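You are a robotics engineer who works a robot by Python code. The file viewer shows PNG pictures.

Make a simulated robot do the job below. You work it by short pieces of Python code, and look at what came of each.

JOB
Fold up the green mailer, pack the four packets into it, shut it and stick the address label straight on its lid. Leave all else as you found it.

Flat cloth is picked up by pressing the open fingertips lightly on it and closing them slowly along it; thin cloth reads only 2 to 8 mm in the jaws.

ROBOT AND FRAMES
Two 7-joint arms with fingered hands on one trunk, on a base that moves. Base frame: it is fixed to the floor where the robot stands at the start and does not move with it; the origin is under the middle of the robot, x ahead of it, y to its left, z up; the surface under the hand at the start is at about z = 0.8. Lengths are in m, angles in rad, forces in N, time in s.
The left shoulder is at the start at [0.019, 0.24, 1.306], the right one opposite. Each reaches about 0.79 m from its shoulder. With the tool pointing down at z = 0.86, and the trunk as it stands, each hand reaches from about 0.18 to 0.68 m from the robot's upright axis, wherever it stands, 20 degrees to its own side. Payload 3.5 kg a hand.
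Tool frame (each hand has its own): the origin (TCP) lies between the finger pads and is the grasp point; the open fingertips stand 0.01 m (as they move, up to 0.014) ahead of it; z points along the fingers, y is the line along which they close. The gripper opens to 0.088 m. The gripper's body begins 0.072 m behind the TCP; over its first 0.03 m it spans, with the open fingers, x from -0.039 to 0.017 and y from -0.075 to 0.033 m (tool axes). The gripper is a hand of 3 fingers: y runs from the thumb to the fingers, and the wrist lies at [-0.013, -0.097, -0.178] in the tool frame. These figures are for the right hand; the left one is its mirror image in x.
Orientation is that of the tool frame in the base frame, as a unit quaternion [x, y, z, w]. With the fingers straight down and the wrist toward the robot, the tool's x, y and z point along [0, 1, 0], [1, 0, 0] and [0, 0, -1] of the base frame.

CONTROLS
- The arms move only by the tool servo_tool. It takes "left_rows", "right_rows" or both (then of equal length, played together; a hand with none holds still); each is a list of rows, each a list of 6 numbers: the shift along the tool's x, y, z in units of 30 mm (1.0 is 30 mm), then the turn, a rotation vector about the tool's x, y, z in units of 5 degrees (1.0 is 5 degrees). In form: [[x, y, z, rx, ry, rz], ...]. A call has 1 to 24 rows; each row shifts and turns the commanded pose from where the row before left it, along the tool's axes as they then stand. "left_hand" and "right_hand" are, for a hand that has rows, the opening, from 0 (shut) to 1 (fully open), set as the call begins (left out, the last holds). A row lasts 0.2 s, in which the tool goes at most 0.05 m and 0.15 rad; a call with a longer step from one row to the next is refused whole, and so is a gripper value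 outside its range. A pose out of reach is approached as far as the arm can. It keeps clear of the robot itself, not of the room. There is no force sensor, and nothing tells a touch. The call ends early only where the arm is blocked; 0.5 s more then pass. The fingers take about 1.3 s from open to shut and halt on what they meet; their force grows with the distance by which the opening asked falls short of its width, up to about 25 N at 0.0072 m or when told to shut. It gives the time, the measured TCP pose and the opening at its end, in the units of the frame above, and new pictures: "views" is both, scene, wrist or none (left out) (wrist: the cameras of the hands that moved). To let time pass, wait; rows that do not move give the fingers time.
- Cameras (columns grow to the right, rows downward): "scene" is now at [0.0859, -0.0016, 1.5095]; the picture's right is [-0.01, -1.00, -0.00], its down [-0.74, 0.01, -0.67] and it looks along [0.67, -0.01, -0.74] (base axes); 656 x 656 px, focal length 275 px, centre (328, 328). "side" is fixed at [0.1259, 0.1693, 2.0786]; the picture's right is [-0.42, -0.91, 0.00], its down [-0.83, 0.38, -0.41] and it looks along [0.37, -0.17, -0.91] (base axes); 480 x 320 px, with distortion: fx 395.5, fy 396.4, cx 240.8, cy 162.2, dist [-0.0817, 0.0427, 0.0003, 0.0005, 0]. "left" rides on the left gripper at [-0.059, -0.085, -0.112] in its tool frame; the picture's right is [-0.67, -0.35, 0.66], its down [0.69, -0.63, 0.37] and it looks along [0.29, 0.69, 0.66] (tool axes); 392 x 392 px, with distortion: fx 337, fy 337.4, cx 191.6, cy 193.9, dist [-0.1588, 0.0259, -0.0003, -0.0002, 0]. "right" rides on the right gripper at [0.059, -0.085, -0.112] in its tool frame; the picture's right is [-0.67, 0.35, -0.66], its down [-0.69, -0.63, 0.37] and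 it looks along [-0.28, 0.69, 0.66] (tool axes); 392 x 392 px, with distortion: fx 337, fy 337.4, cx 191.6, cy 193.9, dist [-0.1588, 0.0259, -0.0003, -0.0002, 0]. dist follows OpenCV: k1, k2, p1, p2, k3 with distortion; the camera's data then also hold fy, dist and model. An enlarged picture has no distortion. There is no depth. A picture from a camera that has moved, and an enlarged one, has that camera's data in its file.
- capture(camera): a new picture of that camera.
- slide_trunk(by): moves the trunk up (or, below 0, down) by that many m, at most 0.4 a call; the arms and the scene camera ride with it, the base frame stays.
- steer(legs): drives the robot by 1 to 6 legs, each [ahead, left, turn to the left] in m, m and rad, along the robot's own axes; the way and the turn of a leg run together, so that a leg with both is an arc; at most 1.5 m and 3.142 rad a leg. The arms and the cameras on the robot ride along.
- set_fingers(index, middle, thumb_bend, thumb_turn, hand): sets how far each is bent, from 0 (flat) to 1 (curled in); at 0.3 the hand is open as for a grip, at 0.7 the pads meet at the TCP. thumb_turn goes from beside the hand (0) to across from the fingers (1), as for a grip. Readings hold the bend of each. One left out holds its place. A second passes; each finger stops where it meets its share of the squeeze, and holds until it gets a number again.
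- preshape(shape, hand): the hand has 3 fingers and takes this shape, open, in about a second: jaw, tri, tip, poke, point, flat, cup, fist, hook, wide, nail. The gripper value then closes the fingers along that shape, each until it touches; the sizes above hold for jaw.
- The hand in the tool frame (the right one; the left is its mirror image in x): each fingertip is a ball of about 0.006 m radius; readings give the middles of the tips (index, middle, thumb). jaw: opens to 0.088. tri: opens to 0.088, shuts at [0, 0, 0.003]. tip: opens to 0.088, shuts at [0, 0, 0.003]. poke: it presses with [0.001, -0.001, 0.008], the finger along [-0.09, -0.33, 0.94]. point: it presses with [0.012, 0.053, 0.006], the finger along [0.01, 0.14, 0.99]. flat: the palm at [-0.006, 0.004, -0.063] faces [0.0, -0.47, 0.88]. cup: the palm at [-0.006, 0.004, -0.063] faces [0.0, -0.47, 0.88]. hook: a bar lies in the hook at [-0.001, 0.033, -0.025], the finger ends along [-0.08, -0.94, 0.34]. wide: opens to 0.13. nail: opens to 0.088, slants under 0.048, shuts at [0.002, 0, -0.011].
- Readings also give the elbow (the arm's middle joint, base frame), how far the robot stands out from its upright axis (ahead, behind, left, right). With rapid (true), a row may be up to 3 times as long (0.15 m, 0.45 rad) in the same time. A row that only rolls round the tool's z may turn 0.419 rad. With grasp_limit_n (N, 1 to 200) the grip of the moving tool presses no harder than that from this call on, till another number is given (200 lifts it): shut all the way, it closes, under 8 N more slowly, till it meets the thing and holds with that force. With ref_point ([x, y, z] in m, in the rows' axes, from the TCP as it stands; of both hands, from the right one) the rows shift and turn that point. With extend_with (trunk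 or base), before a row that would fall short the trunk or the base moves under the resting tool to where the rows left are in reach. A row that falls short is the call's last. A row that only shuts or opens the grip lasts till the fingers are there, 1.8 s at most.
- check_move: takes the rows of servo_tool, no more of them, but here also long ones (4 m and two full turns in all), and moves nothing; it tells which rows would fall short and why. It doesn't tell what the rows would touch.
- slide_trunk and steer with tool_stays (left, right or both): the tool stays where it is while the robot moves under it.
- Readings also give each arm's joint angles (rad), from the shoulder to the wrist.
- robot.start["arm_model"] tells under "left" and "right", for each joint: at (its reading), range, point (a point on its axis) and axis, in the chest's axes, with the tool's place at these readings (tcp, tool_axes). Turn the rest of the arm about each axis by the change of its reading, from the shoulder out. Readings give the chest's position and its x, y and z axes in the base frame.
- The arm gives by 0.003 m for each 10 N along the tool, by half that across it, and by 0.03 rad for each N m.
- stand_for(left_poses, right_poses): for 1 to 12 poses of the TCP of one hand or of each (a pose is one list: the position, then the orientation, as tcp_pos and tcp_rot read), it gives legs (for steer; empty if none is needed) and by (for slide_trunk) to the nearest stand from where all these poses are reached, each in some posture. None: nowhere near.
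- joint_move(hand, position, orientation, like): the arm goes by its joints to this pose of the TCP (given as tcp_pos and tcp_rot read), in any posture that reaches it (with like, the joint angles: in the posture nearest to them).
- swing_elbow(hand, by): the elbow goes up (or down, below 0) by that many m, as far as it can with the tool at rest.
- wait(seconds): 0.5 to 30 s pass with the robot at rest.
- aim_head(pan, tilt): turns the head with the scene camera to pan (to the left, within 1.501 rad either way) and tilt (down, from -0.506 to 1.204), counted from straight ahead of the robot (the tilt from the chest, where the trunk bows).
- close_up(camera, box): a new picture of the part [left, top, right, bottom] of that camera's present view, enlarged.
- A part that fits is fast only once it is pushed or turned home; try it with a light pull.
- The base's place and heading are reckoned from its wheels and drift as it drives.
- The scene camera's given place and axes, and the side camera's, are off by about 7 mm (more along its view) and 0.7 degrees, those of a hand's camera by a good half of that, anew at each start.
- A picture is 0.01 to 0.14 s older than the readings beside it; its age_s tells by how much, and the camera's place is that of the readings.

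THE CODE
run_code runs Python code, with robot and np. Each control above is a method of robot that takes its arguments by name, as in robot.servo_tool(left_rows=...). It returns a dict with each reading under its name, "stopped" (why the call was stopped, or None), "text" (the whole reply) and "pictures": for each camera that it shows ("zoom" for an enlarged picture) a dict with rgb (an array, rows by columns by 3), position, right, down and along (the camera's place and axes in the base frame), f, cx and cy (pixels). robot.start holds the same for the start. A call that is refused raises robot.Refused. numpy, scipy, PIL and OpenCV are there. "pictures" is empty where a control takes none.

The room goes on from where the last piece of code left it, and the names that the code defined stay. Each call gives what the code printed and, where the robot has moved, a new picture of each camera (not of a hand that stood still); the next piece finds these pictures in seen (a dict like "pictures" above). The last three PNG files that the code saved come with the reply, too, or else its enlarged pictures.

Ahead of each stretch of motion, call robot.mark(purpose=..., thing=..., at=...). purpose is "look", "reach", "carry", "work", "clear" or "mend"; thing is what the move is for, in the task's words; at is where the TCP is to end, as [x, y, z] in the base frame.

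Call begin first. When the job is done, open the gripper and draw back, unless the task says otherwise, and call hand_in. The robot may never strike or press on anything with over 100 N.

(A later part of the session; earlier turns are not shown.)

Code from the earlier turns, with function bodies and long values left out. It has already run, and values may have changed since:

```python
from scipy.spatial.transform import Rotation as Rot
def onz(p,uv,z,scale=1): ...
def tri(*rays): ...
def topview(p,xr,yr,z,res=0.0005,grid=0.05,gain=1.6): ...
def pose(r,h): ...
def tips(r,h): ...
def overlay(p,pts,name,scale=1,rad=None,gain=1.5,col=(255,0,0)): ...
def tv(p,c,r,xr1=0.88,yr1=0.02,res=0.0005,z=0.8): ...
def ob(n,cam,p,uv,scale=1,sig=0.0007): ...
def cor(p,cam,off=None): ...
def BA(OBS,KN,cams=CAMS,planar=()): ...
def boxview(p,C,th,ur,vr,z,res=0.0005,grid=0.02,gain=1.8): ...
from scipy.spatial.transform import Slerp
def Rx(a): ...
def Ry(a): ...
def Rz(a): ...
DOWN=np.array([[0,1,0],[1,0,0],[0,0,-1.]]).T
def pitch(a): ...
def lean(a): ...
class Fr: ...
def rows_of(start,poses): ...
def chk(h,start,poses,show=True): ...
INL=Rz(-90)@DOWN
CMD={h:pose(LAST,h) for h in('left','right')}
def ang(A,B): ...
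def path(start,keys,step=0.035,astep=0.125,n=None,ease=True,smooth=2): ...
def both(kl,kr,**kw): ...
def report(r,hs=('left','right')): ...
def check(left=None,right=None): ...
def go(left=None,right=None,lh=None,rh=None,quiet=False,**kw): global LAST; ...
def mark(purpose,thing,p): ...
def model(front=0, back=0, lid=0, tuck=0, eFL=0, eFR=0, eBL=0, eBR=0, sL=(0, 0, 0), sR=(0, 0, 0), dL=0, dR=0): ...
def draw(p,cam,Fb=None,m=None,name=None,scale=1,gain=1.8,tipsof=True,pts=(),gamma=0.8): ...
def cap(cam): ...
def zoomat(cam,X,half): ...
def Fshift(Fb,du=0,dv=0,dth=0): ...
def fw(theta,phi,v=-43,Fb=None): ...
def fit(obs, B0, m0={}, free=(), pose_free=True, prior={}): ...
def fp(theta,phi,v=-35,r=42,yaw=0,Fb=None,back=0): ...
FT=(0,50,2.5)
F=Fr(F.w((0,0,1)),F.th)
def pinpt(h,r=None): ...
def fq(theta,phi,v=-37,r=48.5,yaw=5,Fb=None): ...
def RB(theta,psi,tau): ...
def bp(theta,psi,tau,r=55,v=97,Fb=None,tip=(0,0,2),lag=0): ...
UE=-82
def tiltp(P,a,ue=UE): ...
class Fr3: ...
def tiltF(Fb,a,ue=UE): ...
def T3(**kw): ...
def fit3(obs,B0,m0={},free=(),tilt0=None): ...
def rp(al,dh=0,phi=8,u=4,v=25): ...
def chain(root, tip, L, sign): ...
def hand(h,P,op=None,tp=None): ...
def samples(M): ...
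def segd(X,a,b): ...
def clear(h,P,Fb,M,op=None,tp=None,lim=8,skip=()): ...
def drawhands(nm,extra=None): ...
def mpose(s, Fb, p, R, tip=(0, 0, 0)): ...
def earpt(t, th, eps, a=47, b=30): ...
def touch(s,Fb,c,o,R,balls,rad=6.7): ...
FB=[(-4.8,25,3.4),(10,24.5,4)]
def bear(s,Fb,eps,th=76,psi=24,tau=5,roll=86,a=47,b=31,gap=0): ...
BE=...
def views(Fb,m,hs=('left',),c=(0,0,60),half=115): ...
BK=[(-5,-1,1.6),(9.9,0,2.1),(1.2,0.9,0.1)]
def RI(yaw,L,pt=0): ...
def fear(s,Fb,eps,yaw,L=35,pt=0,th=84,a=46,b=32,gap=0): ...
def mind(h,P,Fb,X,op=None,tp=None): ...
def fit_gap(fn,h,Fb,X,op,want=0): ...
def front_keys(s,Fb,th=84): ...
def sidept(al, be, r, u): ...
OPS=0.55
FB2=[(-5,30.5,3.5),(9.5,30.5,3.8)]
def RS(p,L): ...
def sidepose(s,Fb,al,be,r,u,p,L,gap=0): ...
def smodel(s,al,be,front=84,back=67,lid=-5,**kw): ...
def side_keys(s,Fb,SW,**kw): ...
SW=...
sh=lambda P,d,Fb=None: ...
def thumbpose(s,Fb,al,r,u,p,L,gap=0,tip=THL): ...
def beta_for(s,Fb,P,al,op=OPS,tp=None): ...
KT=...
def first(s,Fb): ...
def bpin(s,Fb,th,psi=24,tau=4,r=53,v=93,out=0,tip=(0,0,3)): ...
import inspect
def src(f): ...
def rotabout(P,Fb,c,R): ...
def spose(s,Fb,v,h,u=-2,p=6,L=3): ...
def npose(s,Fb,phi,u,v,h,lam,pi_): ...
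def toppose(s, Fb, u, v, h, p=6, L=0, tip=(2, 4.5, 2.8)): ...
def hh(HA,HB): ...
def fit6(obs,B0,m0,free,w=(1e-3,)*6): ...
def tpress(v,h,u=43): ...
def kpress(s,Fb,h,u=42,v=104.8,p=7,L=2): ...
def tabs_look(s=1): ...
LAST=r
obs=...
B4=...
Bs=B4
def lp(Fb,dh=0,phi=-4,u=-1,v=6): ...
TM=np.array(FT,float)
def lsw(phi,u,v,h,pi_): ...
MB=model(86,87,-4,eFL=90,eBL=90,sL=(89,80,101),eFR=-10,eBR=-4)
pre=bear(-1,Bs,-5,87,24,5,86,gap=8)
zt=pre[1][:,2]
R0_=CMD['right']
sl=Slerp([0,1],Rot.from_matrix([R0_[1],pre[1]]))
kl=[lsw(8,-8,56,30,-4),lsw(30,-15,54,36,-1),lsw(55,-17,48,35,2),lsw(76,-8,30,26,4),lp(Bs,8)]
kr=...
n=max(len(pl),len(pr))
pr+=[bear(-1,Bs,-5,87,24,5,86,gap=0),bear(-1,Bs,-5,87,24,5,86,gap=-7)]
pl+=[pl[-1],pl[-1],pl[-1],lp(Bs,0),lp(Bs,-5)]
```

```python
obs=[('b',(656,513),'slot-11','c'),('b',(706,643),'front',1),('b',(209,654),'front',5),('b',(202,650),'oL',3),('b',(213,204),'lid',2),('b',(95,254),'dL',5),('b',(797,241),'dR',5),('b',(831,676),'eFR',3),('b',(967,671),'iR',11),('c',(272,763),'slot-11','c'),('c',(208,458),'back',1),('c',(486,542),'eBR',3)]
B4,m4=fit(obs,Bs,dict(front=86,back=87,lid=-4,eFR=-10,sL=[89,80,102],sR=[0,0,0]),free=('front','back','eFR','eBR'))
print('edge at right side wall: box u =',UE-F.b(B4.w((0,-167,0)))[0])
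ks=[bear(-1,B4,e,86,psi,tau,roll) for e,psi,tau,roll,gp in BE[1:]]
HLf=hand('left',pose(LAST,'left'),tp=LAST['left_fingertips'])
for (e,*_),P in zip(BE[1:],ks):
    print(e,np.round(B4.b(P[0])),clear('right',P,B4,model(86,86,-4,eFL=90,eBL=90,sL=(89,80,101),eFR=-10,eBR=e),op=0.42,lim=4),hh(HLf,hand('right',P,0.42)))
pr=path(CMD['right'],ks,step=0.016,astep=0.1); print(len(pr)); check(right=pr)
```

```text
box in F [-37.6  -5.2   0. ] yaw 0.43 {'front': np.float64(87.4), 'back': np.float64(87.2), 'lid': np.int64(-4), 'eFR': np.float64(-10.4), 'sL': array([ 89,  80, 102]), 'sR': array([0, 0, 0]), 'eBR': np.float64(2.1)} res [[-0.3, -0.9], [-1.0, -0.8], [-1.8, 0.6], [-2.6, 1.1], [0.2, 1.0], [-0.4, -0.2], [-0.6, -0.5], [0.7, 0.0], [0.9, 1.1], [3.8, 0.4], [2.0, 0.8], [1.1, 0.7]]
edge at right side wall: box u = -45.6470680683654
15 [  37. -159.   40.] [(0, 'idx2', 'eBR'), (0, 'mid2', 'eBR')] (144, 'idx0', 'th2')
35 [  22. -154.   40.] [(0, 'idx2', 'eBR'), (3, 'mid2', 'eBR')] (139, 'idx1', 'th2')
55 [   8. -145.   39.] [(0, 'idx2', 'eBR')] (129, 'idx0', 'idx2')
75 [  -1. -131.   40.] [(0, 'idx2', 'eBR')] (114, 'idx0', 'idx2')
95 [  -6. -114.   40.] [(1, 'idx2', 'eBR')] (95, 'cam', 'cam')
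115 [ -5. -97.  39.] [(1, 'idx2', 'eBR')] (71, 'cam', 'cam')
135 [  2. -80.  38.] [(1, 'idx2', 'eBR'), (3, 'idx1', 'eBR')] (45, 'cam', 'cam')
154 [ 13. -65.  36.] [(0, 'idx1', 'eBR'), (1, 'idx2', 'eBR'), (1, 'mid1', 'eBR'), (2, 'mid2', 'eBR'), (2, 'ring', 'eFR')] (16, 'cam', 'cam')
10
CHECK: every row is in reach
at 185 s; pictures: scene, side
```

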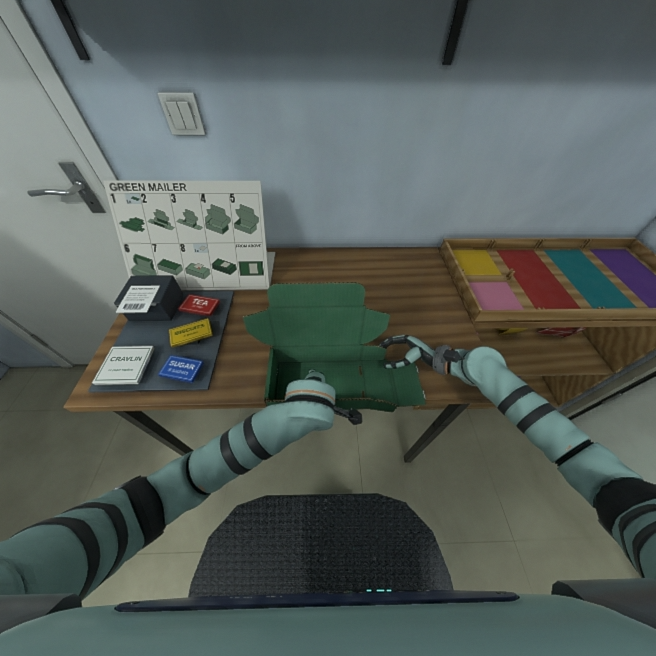

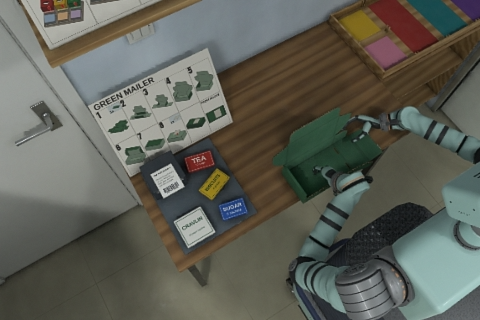

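```python
Bs=B4
mark('work','right back ear of the green mailer',ks[-1])
back_=[ks[-2],ks[-3],ks[-4],bear(-1,Bs,72,86,25,-2,88,gap=5)]
pr=path(CMD['right'],ks,step=0.016,astep=0.1)
go(right=pr+[ks[-1]]+path(ks[-1],back_,step=0.025,astep=0.12)); report(LAST,('left',))
m=model(86,86,-4,eFL=90,eBL=90,sL=(89,80,101),eFR=-10,eBR=80)
views(Bs,m,hs=('left','right'),c=(-37,-70,50),half=80)
```

```text
right tcp [ -35.2 -143.5   41.2] err [ 0.1 -0.6  1.5] rot [-0.  -0.3 -0.1] w 0.037 tips [[-11.3, -140.1, 43.7], [-10.5, -145.1, 31.4], [-60.2, -140.9, 41.5]] elb [-366. -460.  195.]
left tcp [-83.3  -1.1  14.6] err [ 2.3 -0.   6.1] rot [ 0.1 -1.6  0.1] w 0.0875 tips [[-34.9, -4.6, 10.6], [-34.0, 8.6, 9.7], [-133.9, -2.2, 16.4]] elb [-299.  257.  126.]
at 189 s; pictures: scene, right, left, side, b.png, a.png, c.png
```

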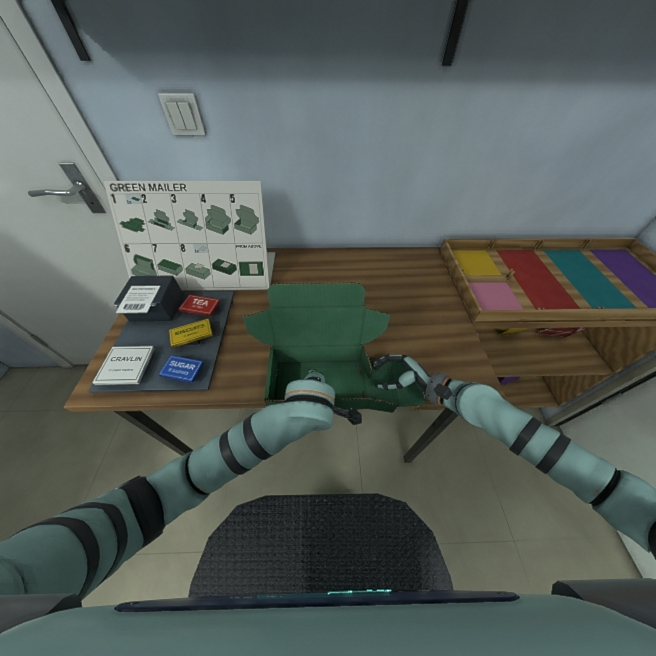

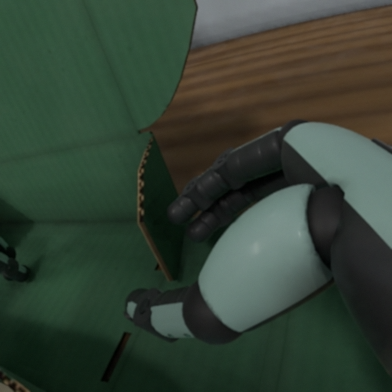

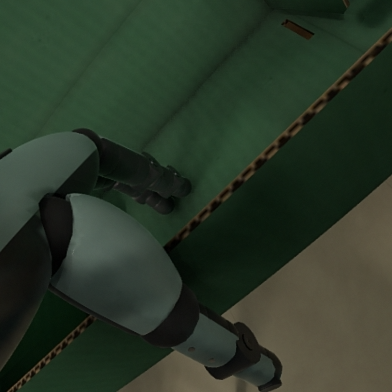

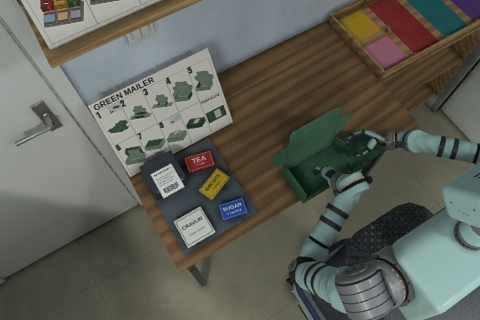

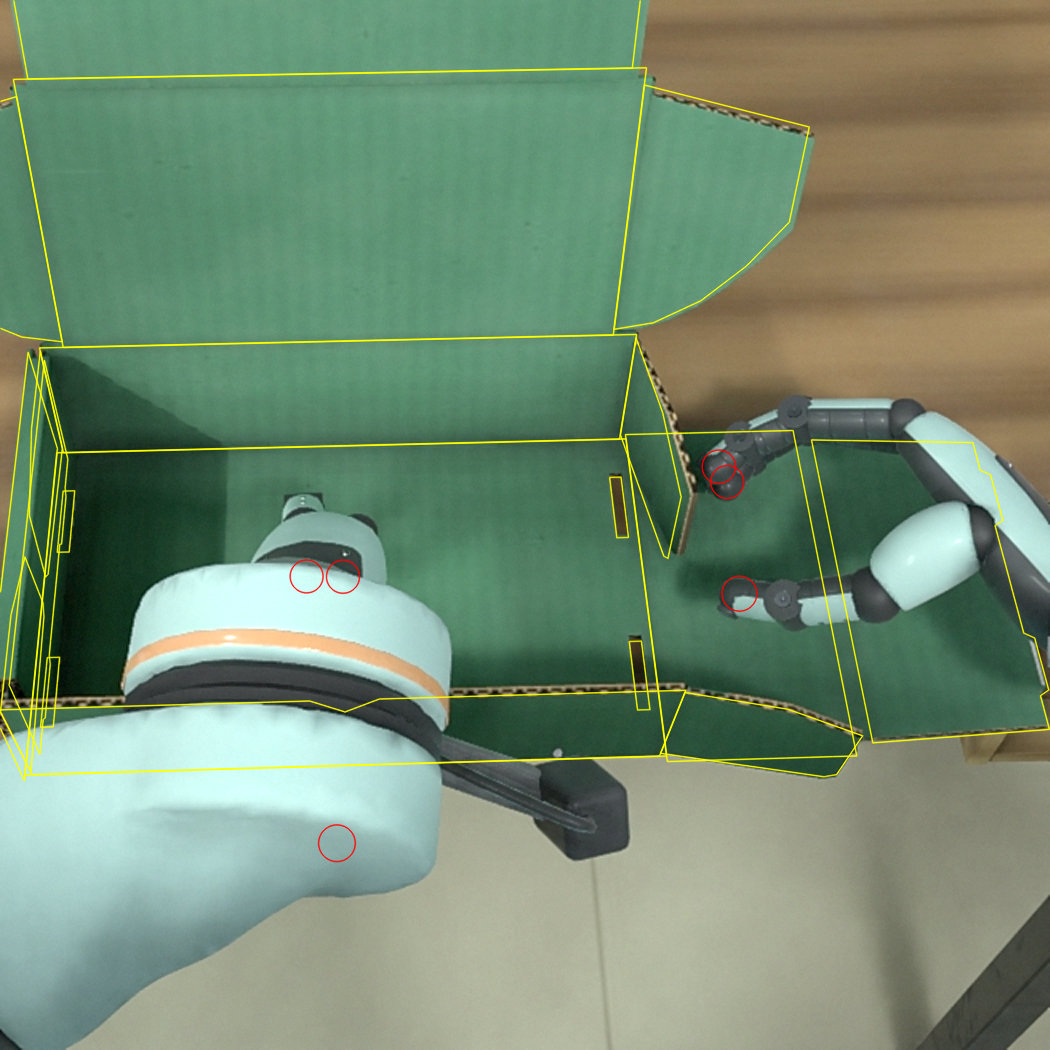

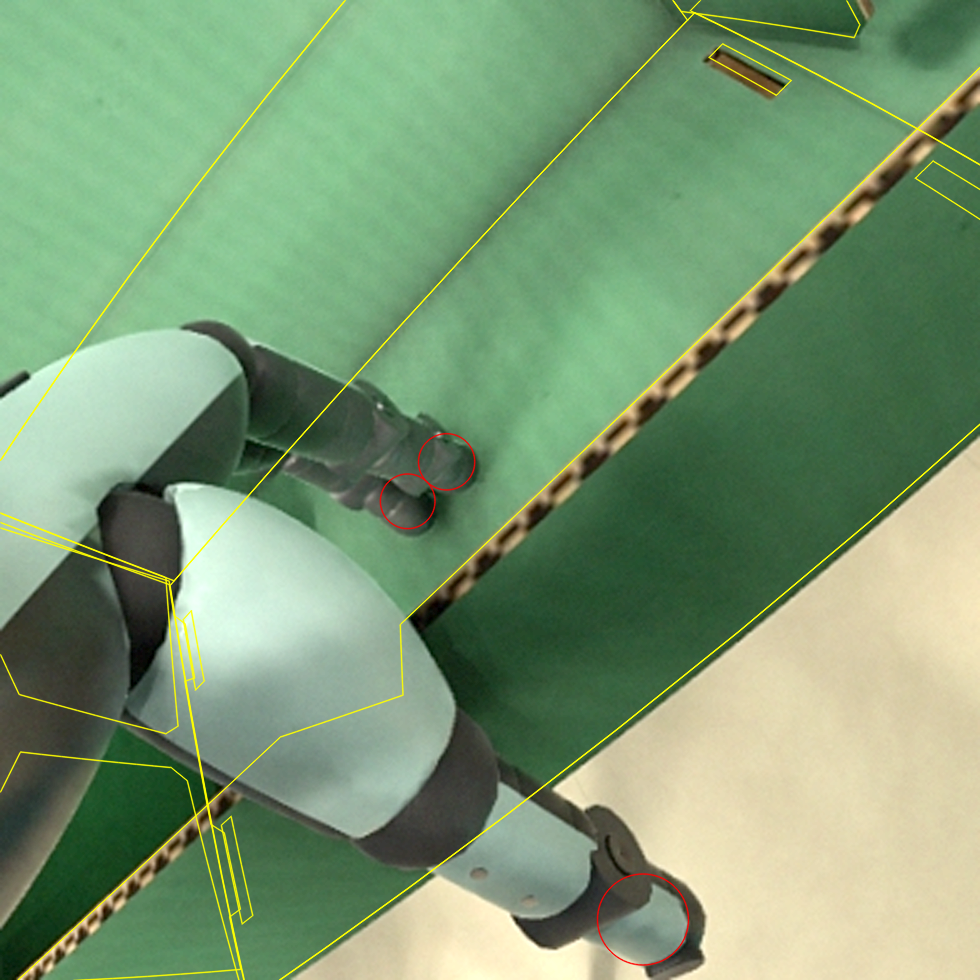

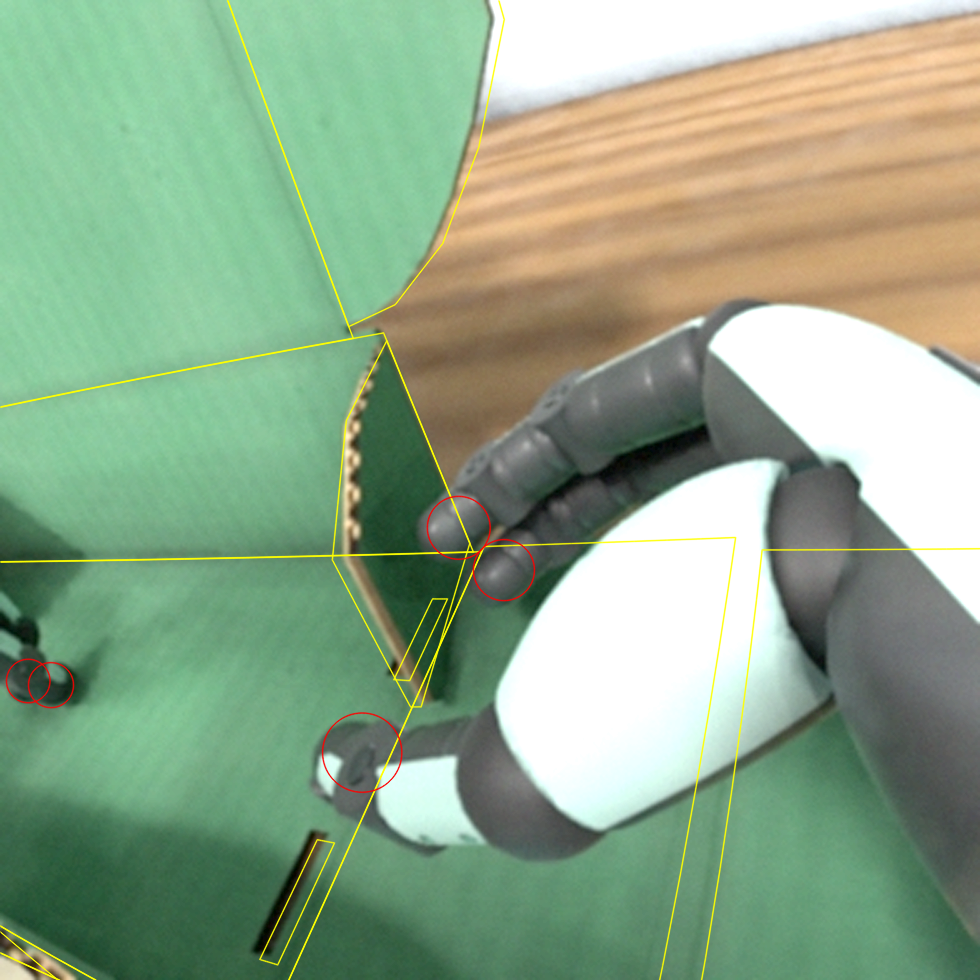

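```python
kf=front_keys(-1,Bs,86)
R0_=CMD['right']; sl=Slerp([0,1],Rot.from_matrix([R0_[1],kf[0][1]])); print(np.degrees(ang(R0_[1],kf[0][1])))
mid=[(Bs.w((-10,-178,55)),sl(0.25).as_matrix()),(Bs.w((-60,-204,50)),sl(0.6).as_matrix()),(Bs.w((-104,-190,40)),sl(0.9).as_matrix())]
pa=path(R0_,mid+[kf[0]],step=0.04,astep=0.14)
HLf=hand('left',pose(LAST,'left'),tp=LAST['left_fingertips'])
MM=model(86,86,-4,eFL=90,eBL=90,sL=(89,80,101),eFR=-10,eBR=75)
for i,P in enumerate(pa): print(i,np.round(Bs.b(P[0])),clear('right',P,Bs,MM,op=max(0,0.42-0.14*i),lim=6),hh(HLf,hand('right',P,0)))
for P in kf: print(hh(HLf,hand('right',P,0)),end=' ')
pf=path(kf[0],kf[1:],step=0.016,astep=0.1); print(len(pa),len(pf)); check(right=pa+pf)
```

```text
-12 8.8 [-100. -148.   27.] []
10 3.8 [ -77. -156.   28.] [(0, 'mid1', 'eFR'), (1, 'mid2', 'eFR')]
30 6.0 [ -61. -157.   30.] [(0, 'mid1', 'eFR'), (1, 'mid2', 'eFR')]
50 7.6 [ -45. -152.   31.] [(0, 'mid1', 'eFR'), (1, 'mid2', 'eFR')]
70 8.6 [ -31. -140.   32.] [(0, 'mid1', 'eFR'), (1, 'mid2', 'eFR')]
90 8.0 [ -22. -124.   33.] [(0, 'idx1', 'eFR'), (0, 'mid1', 'eFR'), (1, 'idx2', 'eFR'), (1, 'mid2', 'eFR')]
110 7.1 [ -19. -108.   33.] [(0, 'idx1', 'eFR'), (1, 'idx2', 'eFR'), (4, 'mid1', 'eFR')]
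130 5.6 [-22. -92.  33.] [(0, 'idx1', 'eFR'), (1, 'idx2', 'eFR')]
155 2.4 [-35. -74.  32.] [(0, 'idx1', 'eFR'), (0, 'idx2', 'eFR')]
89.43674975753426
0 [  -1. -144.   42.] [] (126, 'idx0', 'idx2')
1 [  -4. -158.   47.] [] (139, 'idx0', 'idx2')
2 [  -8. -171.   52.] [] (152, 'idx0', 'idx2')
3 [ -16. -181.   54.] [] (160, 'cam', 'idx2')
4 [ -28. -187.   53.] [] (157, 'cam', 'idx2')
5 [ -40. -193.   52.] [] (155, 'cam', 'idx2')
6 [ -52. -200.   51.] [] (152, 'cam', 'idx1')
7 [ -64. -203.   49.] [] (147, 'cam', 'idx1')
8 [ -76. -199.   46.] [] (136, 'cam', 'idx0')
9 [ -88. -195.   44.] [] (125, 'cam', 'idx0')
10 [-100. -191.   41.] [] (117, 'cam', 'idx0')
11 [-102. -165.   32.] [] (96, 'cam', 'idx0')
12 [-100. -148.   27.] [] (85, 'cam', 'idx0')
(85, 'cam', 'idx0') (97, 'cam', 'idx0') (105, 'cam', 'idx0') (111, 'cam', 'idx0') (113, 'cam', 'idx0') (101, 'idx0', 'mid1') (84, 'idx0', 'mid1') (67, 'idx0', 'mid1') (46, 'idx0', 'mid0') 13 11
CHECK: every row is in reach
at 189 s; pictures: scene, side
```

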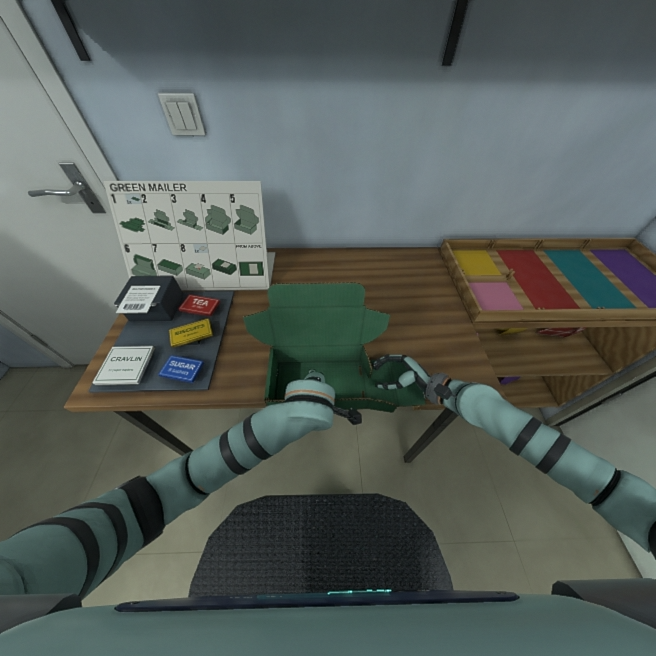

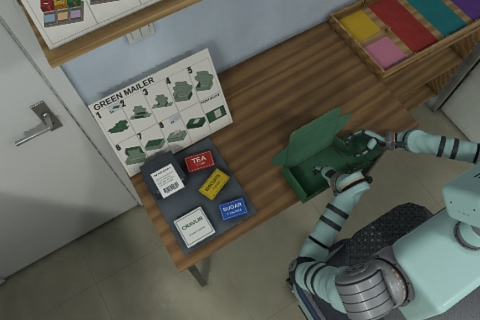

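```python
mark('reach','right front ear of the green mailer',kf[0])
go(right=pa,rh=0.0,quiet=True)
mark('work','right front ear of the green mailer',kf[-1])
out=sh(kf[4],(-6,-12,3),Bs)
go(right=pf+[kf[-1]]+path(kf[-1],[kf[-2],kf[-3],kf[-4],out],step=0.025,astep=0.12)); report(LAST,('left',))
m=model(86,86,-4,eFL=90,eBL=90,sL=(89,80,101),eFR=82,eBR=75)
views(Bs,m,hs=('right',),c=(-37,-70,50),half=80)
```

```text
right tcp [ -73.6 -158.    33.4] err [-0.3 -0.2 -1.4] rot [ 0.  -0.2 -0.2] w 0.0 tips [[-78.3, -158.7, 30.0], [-64.5, -156.2, 32.4], [-72.7, -156.1, 38.6]] elb [-377. -403.  146.]
left tcp [-83.3  -1.2  15. ] err [ 2.3 -0.1  6.5] rot [-0.  -1.8  0.3] w 0.0876 tips [[-34.9, -4.6, 11.2], [-33.5, 9.1, 9.5], [-133.9, -2.5, 16.5]] elb [-295.  254.  123.]
at 196 s; pictures: scene, right, side, b.png, c.png
```

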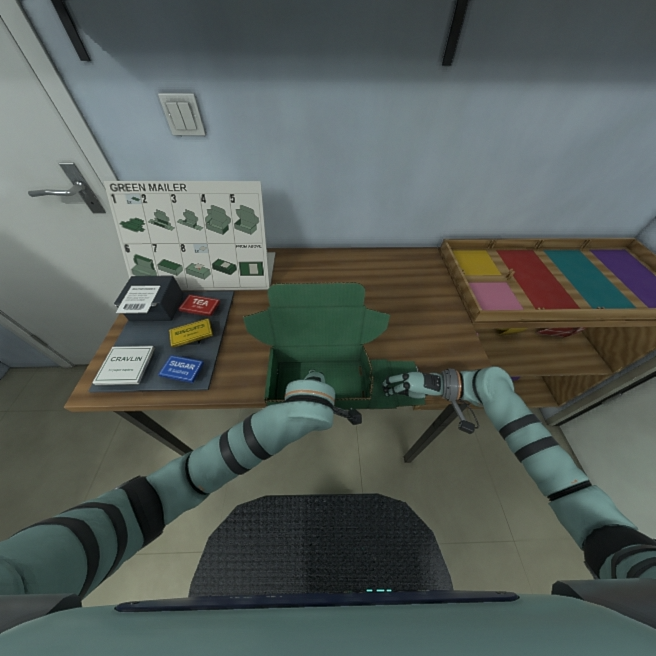

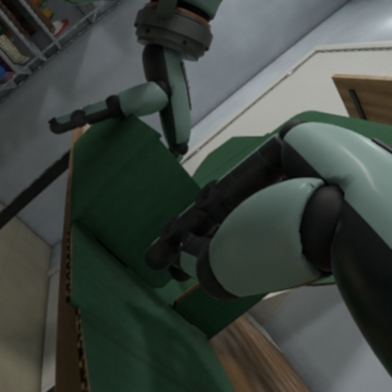

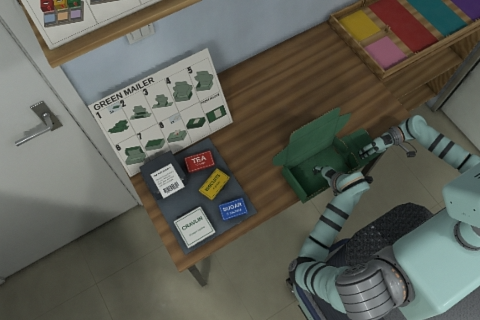

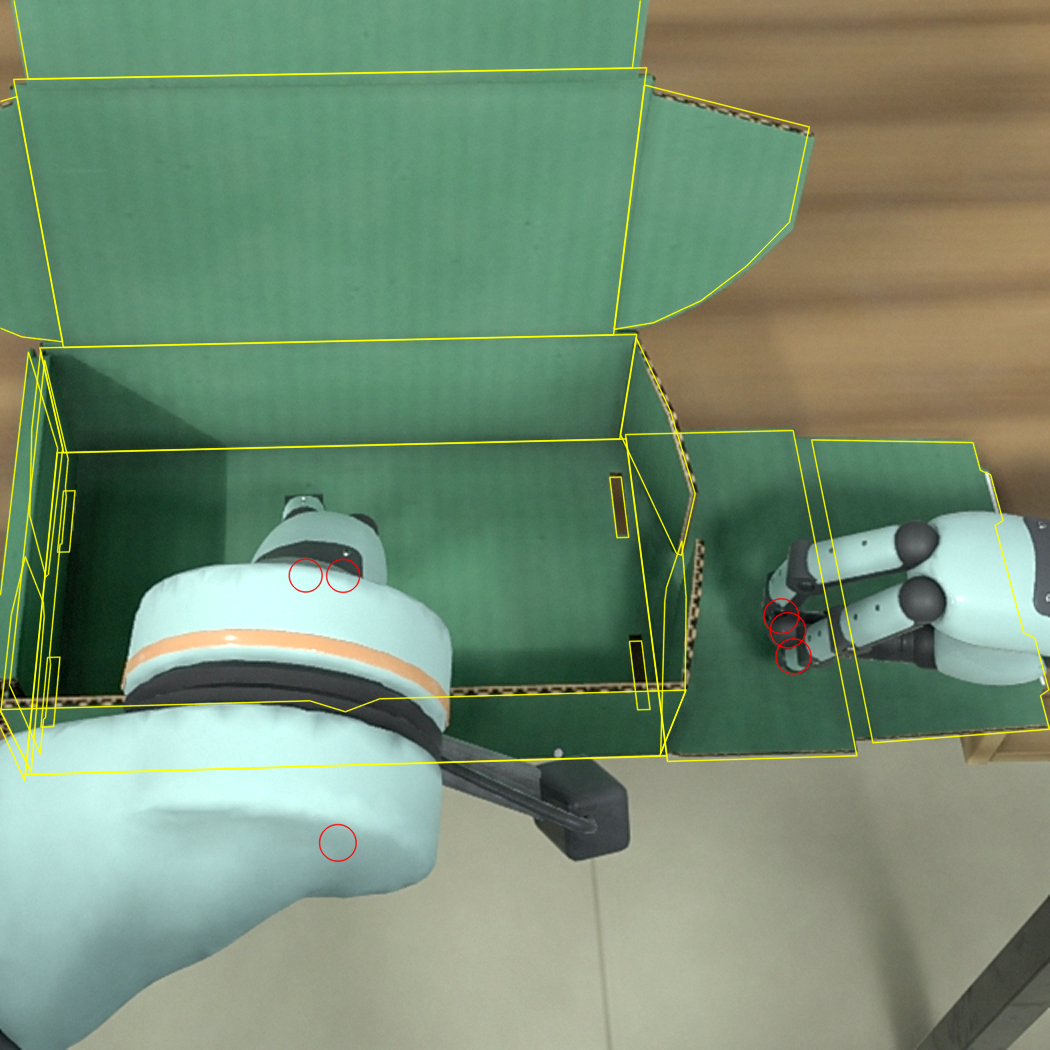

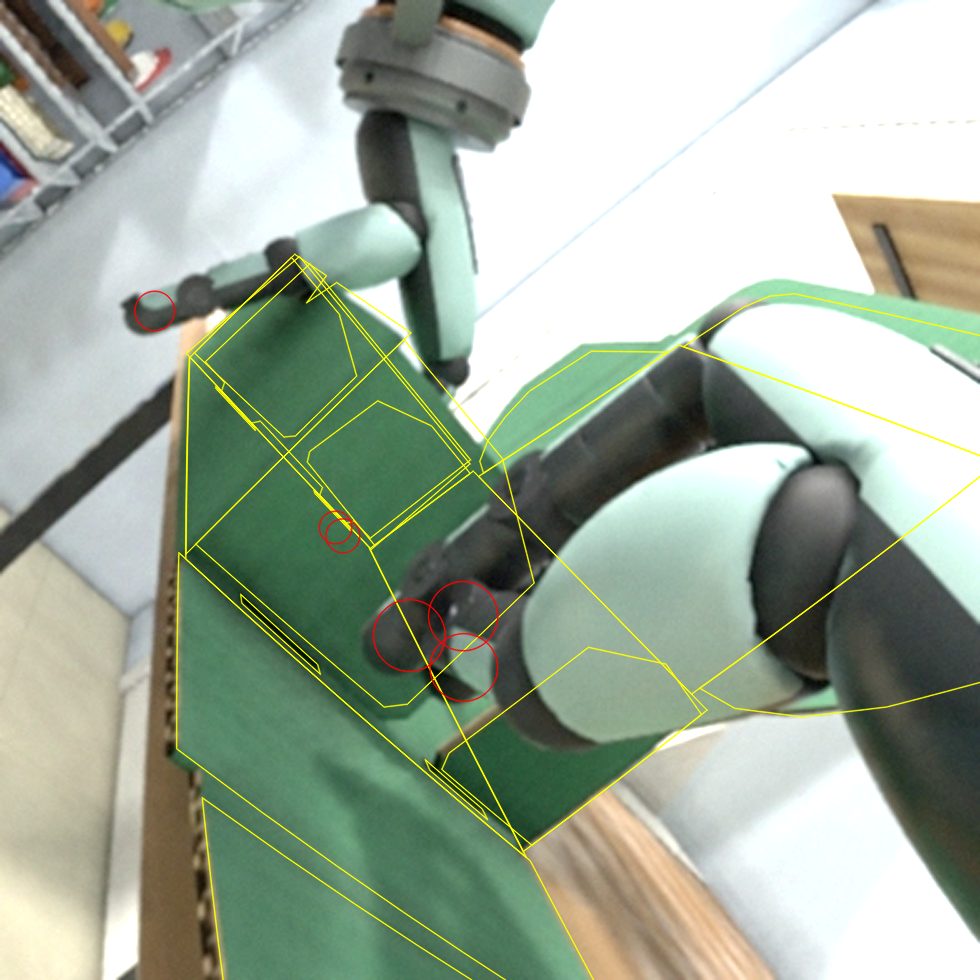

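```python
Bs=Fshift(Bs,0.5,0,0)
SW0=SW; SW=SW0[:6]
ksd=side_keys(-1,Bs,SW,front=86,back=86) if 'SW' in inspect.signature(side_keys).parameters else side_keys(-1,Bs,front=86,back=86)
SW=SW0
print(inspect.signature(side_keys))
pre=(sh(ksd[0],(-23,0,0),Bs)[0],mpose(-1,Bs,(0,0,0),RS(72,8))[1])
mid=[mpose(-1,Bs,(-72,190,45),RS(38,28)),mpose(-1,Bs,(-92,196,20),RS(60,15)),pre,ksd[0]]
pa=path(CMD['right'],mid,step=0.03,astep=0.14)
HLf=hand('left',pose(LAST,'left'),tp=LAST['left_fingertips'])
MM=model(86,86,-4,eFL=90,eBL=90,sL=(89,80,101),eFR=76,eBR=75)
for i,P in enumerate(pa): print(i,np.round(Bs.b(P[0])),clear('right',P,Bs,MM,op=min(0.55,0.14*(i+1)),lim=7),hh(HLf,hand('right',P,OPS)))
kt=first(-1,Bs)+[thumbpose(-1,Bs,min(al,88),r_,u,p,L,g_) for al,r_,u,p,L,g_ in KT[2:]]
for P in ksd+kt: print(np.round(Bs.b(P[0])),hh(HLf,hand('right',P,OPS)))
check(right=pa+path(ksd[0],ksd[1:]+kt,step=0.03,astep=0.14))
```

```text
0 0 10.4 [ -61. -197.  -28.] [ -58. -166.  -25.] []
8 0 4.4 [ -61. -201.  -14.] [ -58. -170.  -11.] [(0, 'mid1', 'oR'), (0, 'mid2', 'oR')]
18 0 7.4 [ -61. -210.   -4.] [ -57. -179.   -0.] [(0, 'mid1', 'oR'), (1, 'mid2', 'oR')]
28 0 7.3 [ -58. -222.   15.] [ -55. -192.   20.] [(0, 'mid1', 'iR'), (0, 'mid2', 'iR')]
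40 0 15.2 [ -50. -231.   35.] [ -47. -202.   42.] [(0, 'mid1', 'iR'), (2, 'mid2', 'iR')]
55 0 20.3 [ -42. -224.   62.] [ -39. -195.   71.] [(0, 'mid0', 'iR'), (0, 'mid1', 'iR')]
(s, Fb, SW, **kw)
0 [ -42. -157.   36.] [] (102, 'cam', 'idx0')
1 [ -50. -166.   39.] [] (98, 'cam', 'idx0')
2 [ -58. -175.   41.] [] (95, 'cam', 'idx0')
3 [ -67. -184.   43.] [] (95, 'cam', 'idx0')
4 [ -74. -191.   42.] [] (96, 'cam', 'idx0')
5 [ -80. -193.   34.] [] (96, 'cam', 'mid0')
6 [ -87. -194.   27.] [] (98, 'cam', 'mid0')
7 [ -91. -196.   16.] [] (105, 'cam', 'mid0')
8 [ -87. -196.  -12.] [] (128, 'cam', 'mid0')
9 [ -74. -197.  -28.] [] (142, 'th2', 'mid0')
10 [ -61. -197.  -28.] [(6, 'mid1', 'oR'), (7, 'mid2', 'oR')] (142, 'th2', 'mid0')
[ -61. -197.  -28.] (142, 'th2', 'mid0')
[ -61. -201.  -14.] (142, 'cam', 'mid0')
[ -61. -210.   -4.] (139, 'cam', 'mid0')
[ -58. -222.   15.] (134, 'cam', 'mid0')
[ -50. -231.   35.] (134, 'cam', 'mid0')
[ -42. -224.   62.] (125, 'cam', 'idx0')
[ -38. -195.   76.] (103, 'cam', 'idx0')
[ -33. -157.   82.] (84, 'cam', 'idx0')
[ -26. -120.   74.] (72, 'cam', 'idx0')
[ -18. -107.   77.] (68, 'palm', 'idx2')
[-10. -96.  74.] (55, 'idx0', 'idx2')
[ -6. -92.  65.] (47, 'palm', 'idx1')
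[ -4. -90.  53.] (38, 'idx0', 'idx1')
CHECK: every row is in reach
at 196 s; pictures: scene, side
```

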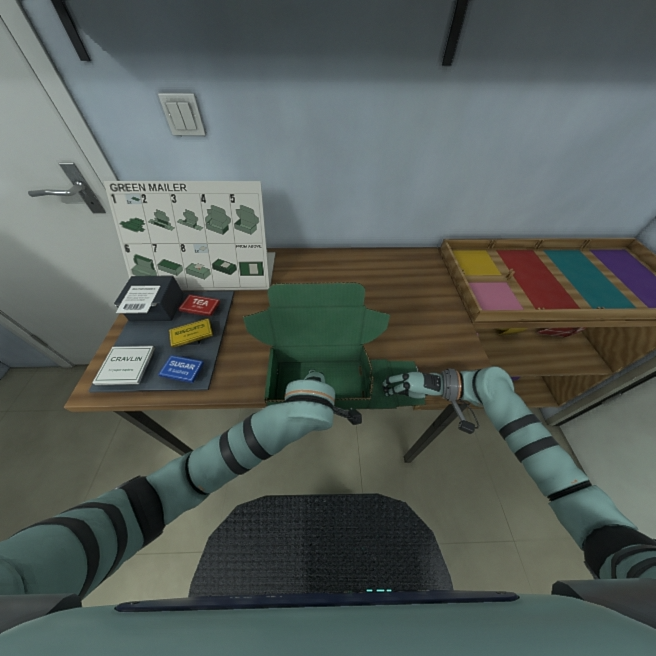

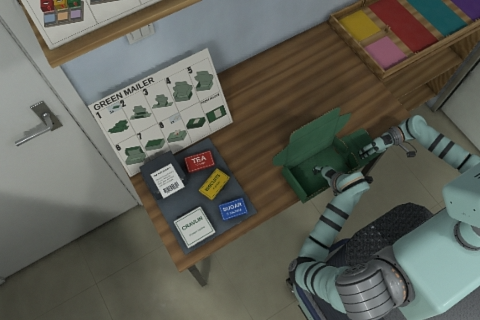

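```python
pa=path(CMD['right'],mid[:3],step=0.03,astep=0.14)
pb=path(pre,[ksd[0]],step=0.02,astep=0.1)
mark('reach','right side wall of the green mailer',ksd[0])
go(right=pa+pb,rh=OPS)
mark('work','right side wall of the green mailer',ksd[3])
go(right=path(ksd[0],ksd[1:4]+[(ksd[3][0]*0.7+ksd[4][0]*0.3,ksd[3][1])],step=0.014,astep=0.1)); report(LAST,('left',))
m=model(86,86,-4,eFL=90,eBL=90,sL=(89,80,101),eFR=76,eBR=75,sR=(31,0,0))
views(Bs,m,hs=('right',),c=(-37,-50,50),half=95)
```

```text
right tcp [ -96.8 -201.9  -26.6] err [-0.2  0.4  1.4] rot [ 0.1 -0.5 -0.1] w 0.048 tips [[-95.7, -171.3, -29.5], [-92.2, -172.8, -15.0], [-93.0, -232.8, -30.9]] elb [-530. -265.  117.]
right tcp [ -93.4 -229.8   21.4] err [-2.3  0.5  0. ] rot [-0.3  0.  -0.3] w 0.0485 tips [[-92.4, -199.1, 20.4], [-88.4, -201.9, 35.3], [-89.8, -260.4, 15.0]] elb [-537. -306.  124.]
left tcp [-83.7  -3.1  14.3] err [ 1.8 -2.   5.8] rot [ 0.1 -1.6  0.1] w 0.0879 tips [[-35.3, -6.6, 10.3], [-32.3, 7.7, 9.4], [-133.2, -3.9, 15.8]] elb [-295.  254.  123.]
at 201 s; pictures: scene, right, side, b.png, c.png
```

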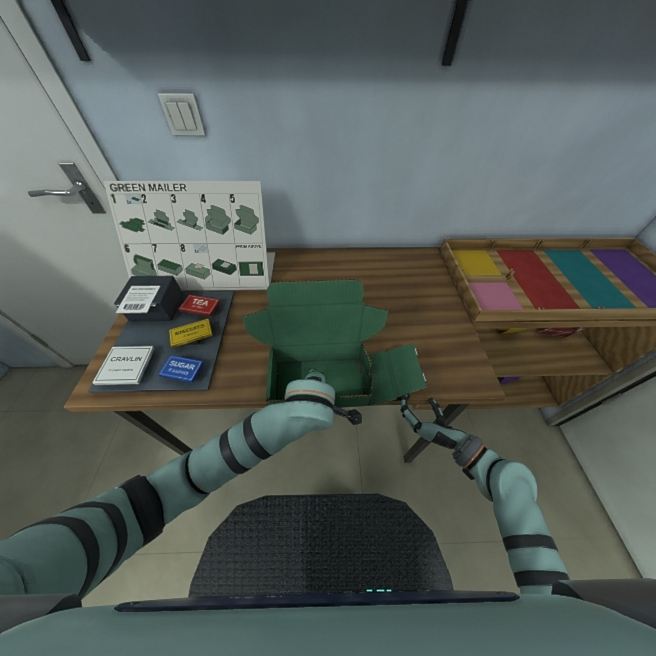

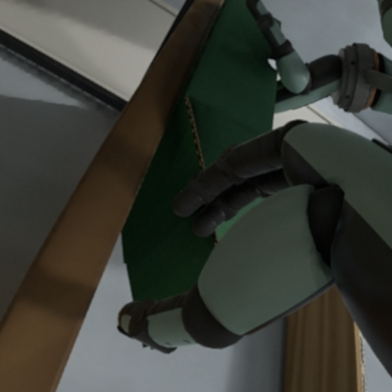

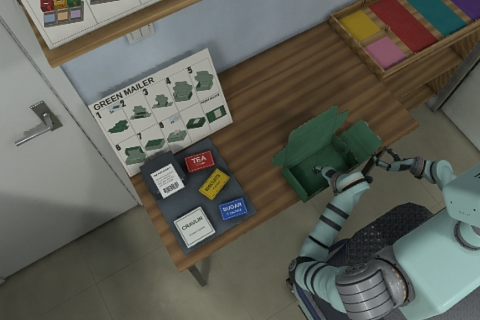

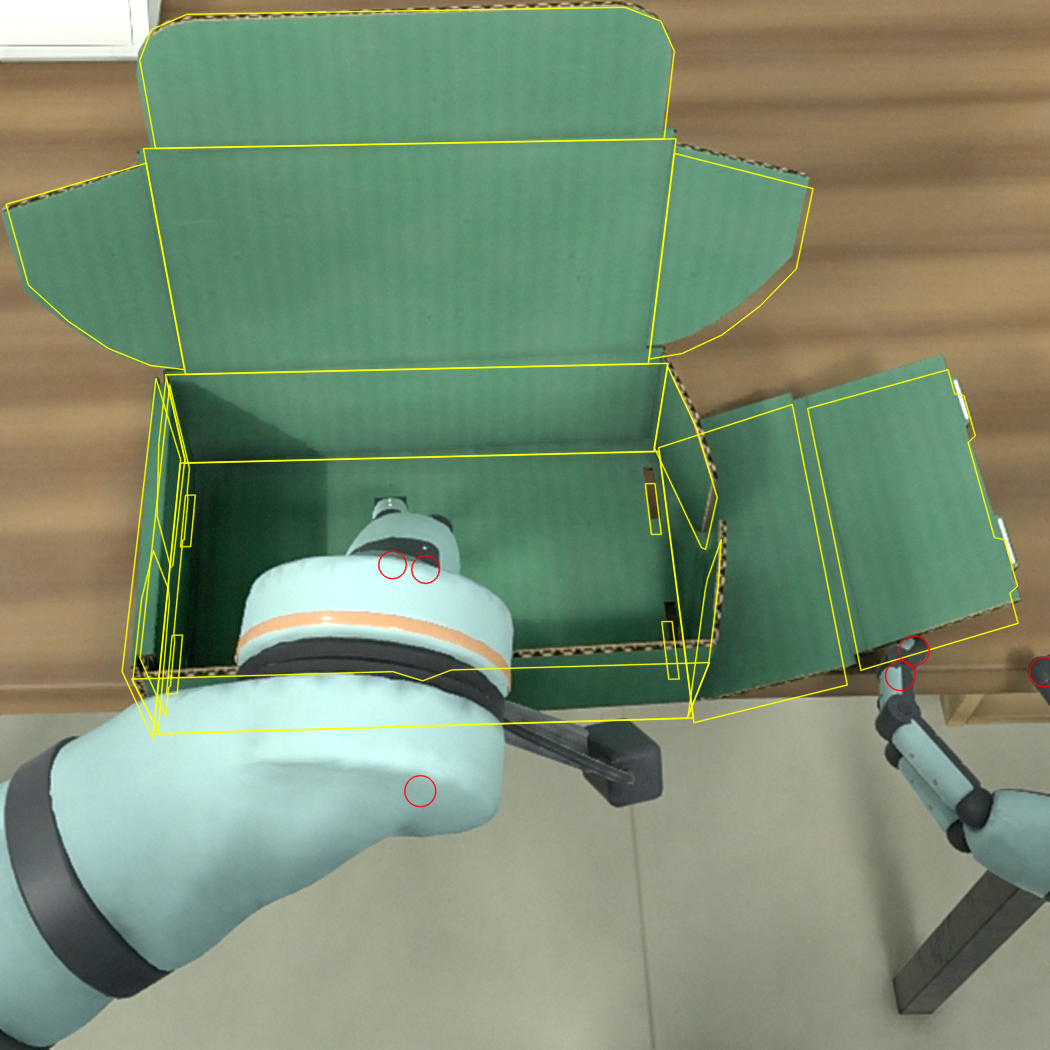

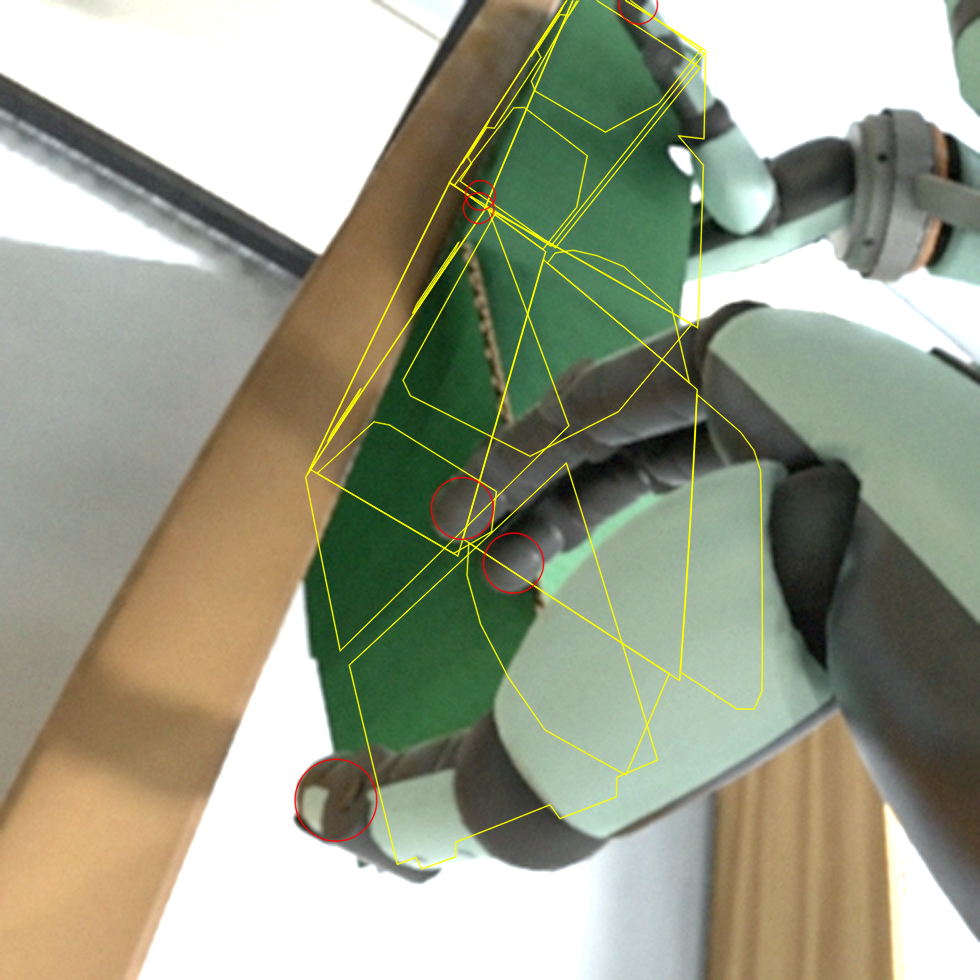

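```python
draw(zoomat('scene',Bs.w((-10,-160,30)),50),'scene',None,None,'d',1.6,gain=2.2,tipsof=False)
draw(zoomat('left',Bs.w((20,-100,20)),110),'left',None,None,'a',2.5,gain=3,tipsof=False)
obs=[('b',(651,494),'slot-11','c'),('b',(716,641),'front',1),('b',(137,673),'front',5),('b',(139,153),'lid',2),('b',(672,130),'lid',1),('b',(663,347),'back',1),('b',(791,394),'oR',2),('b',(942,355),'iR',2),('b',(1018,600),'iR',11),('b',(723,521),'eFR',3),('b',(714,483),'eBR',3)]
x,m3=fit6(obs,Bs,dict(front=86,back=86,lid=-4,eFR=76,eBR=75,sR=[28,2,2]),free=('front','back','eFR','eBR',('sR',0),('sR',1)),w=(1e-3,1e-3,0.3,0.3,0.5,1e-3))
```

```text
shift [ 4.9 -0.5  0.9] roll,pitch,yaw [0.17 0.05 1.77] {'front': 85.9, 'back': 87.4, 'lid': -4, 'eFR': 75.1, 'eBR': 75.6, 'sR': [23.7, 7.3, 2.0]} res [[-0.4, -0.7], [-0.7, 0.1], [0.9, 0.2], [-0.3, -0.7], [-0.2, 0.1], [0.1, 1.3], [0.0, 0.2], [0.0, -0.4], [0.5, 0.1], [0.0, -0.2], [0.0, 0.1]]
at 201 s; pictures: d.png, a.png
```

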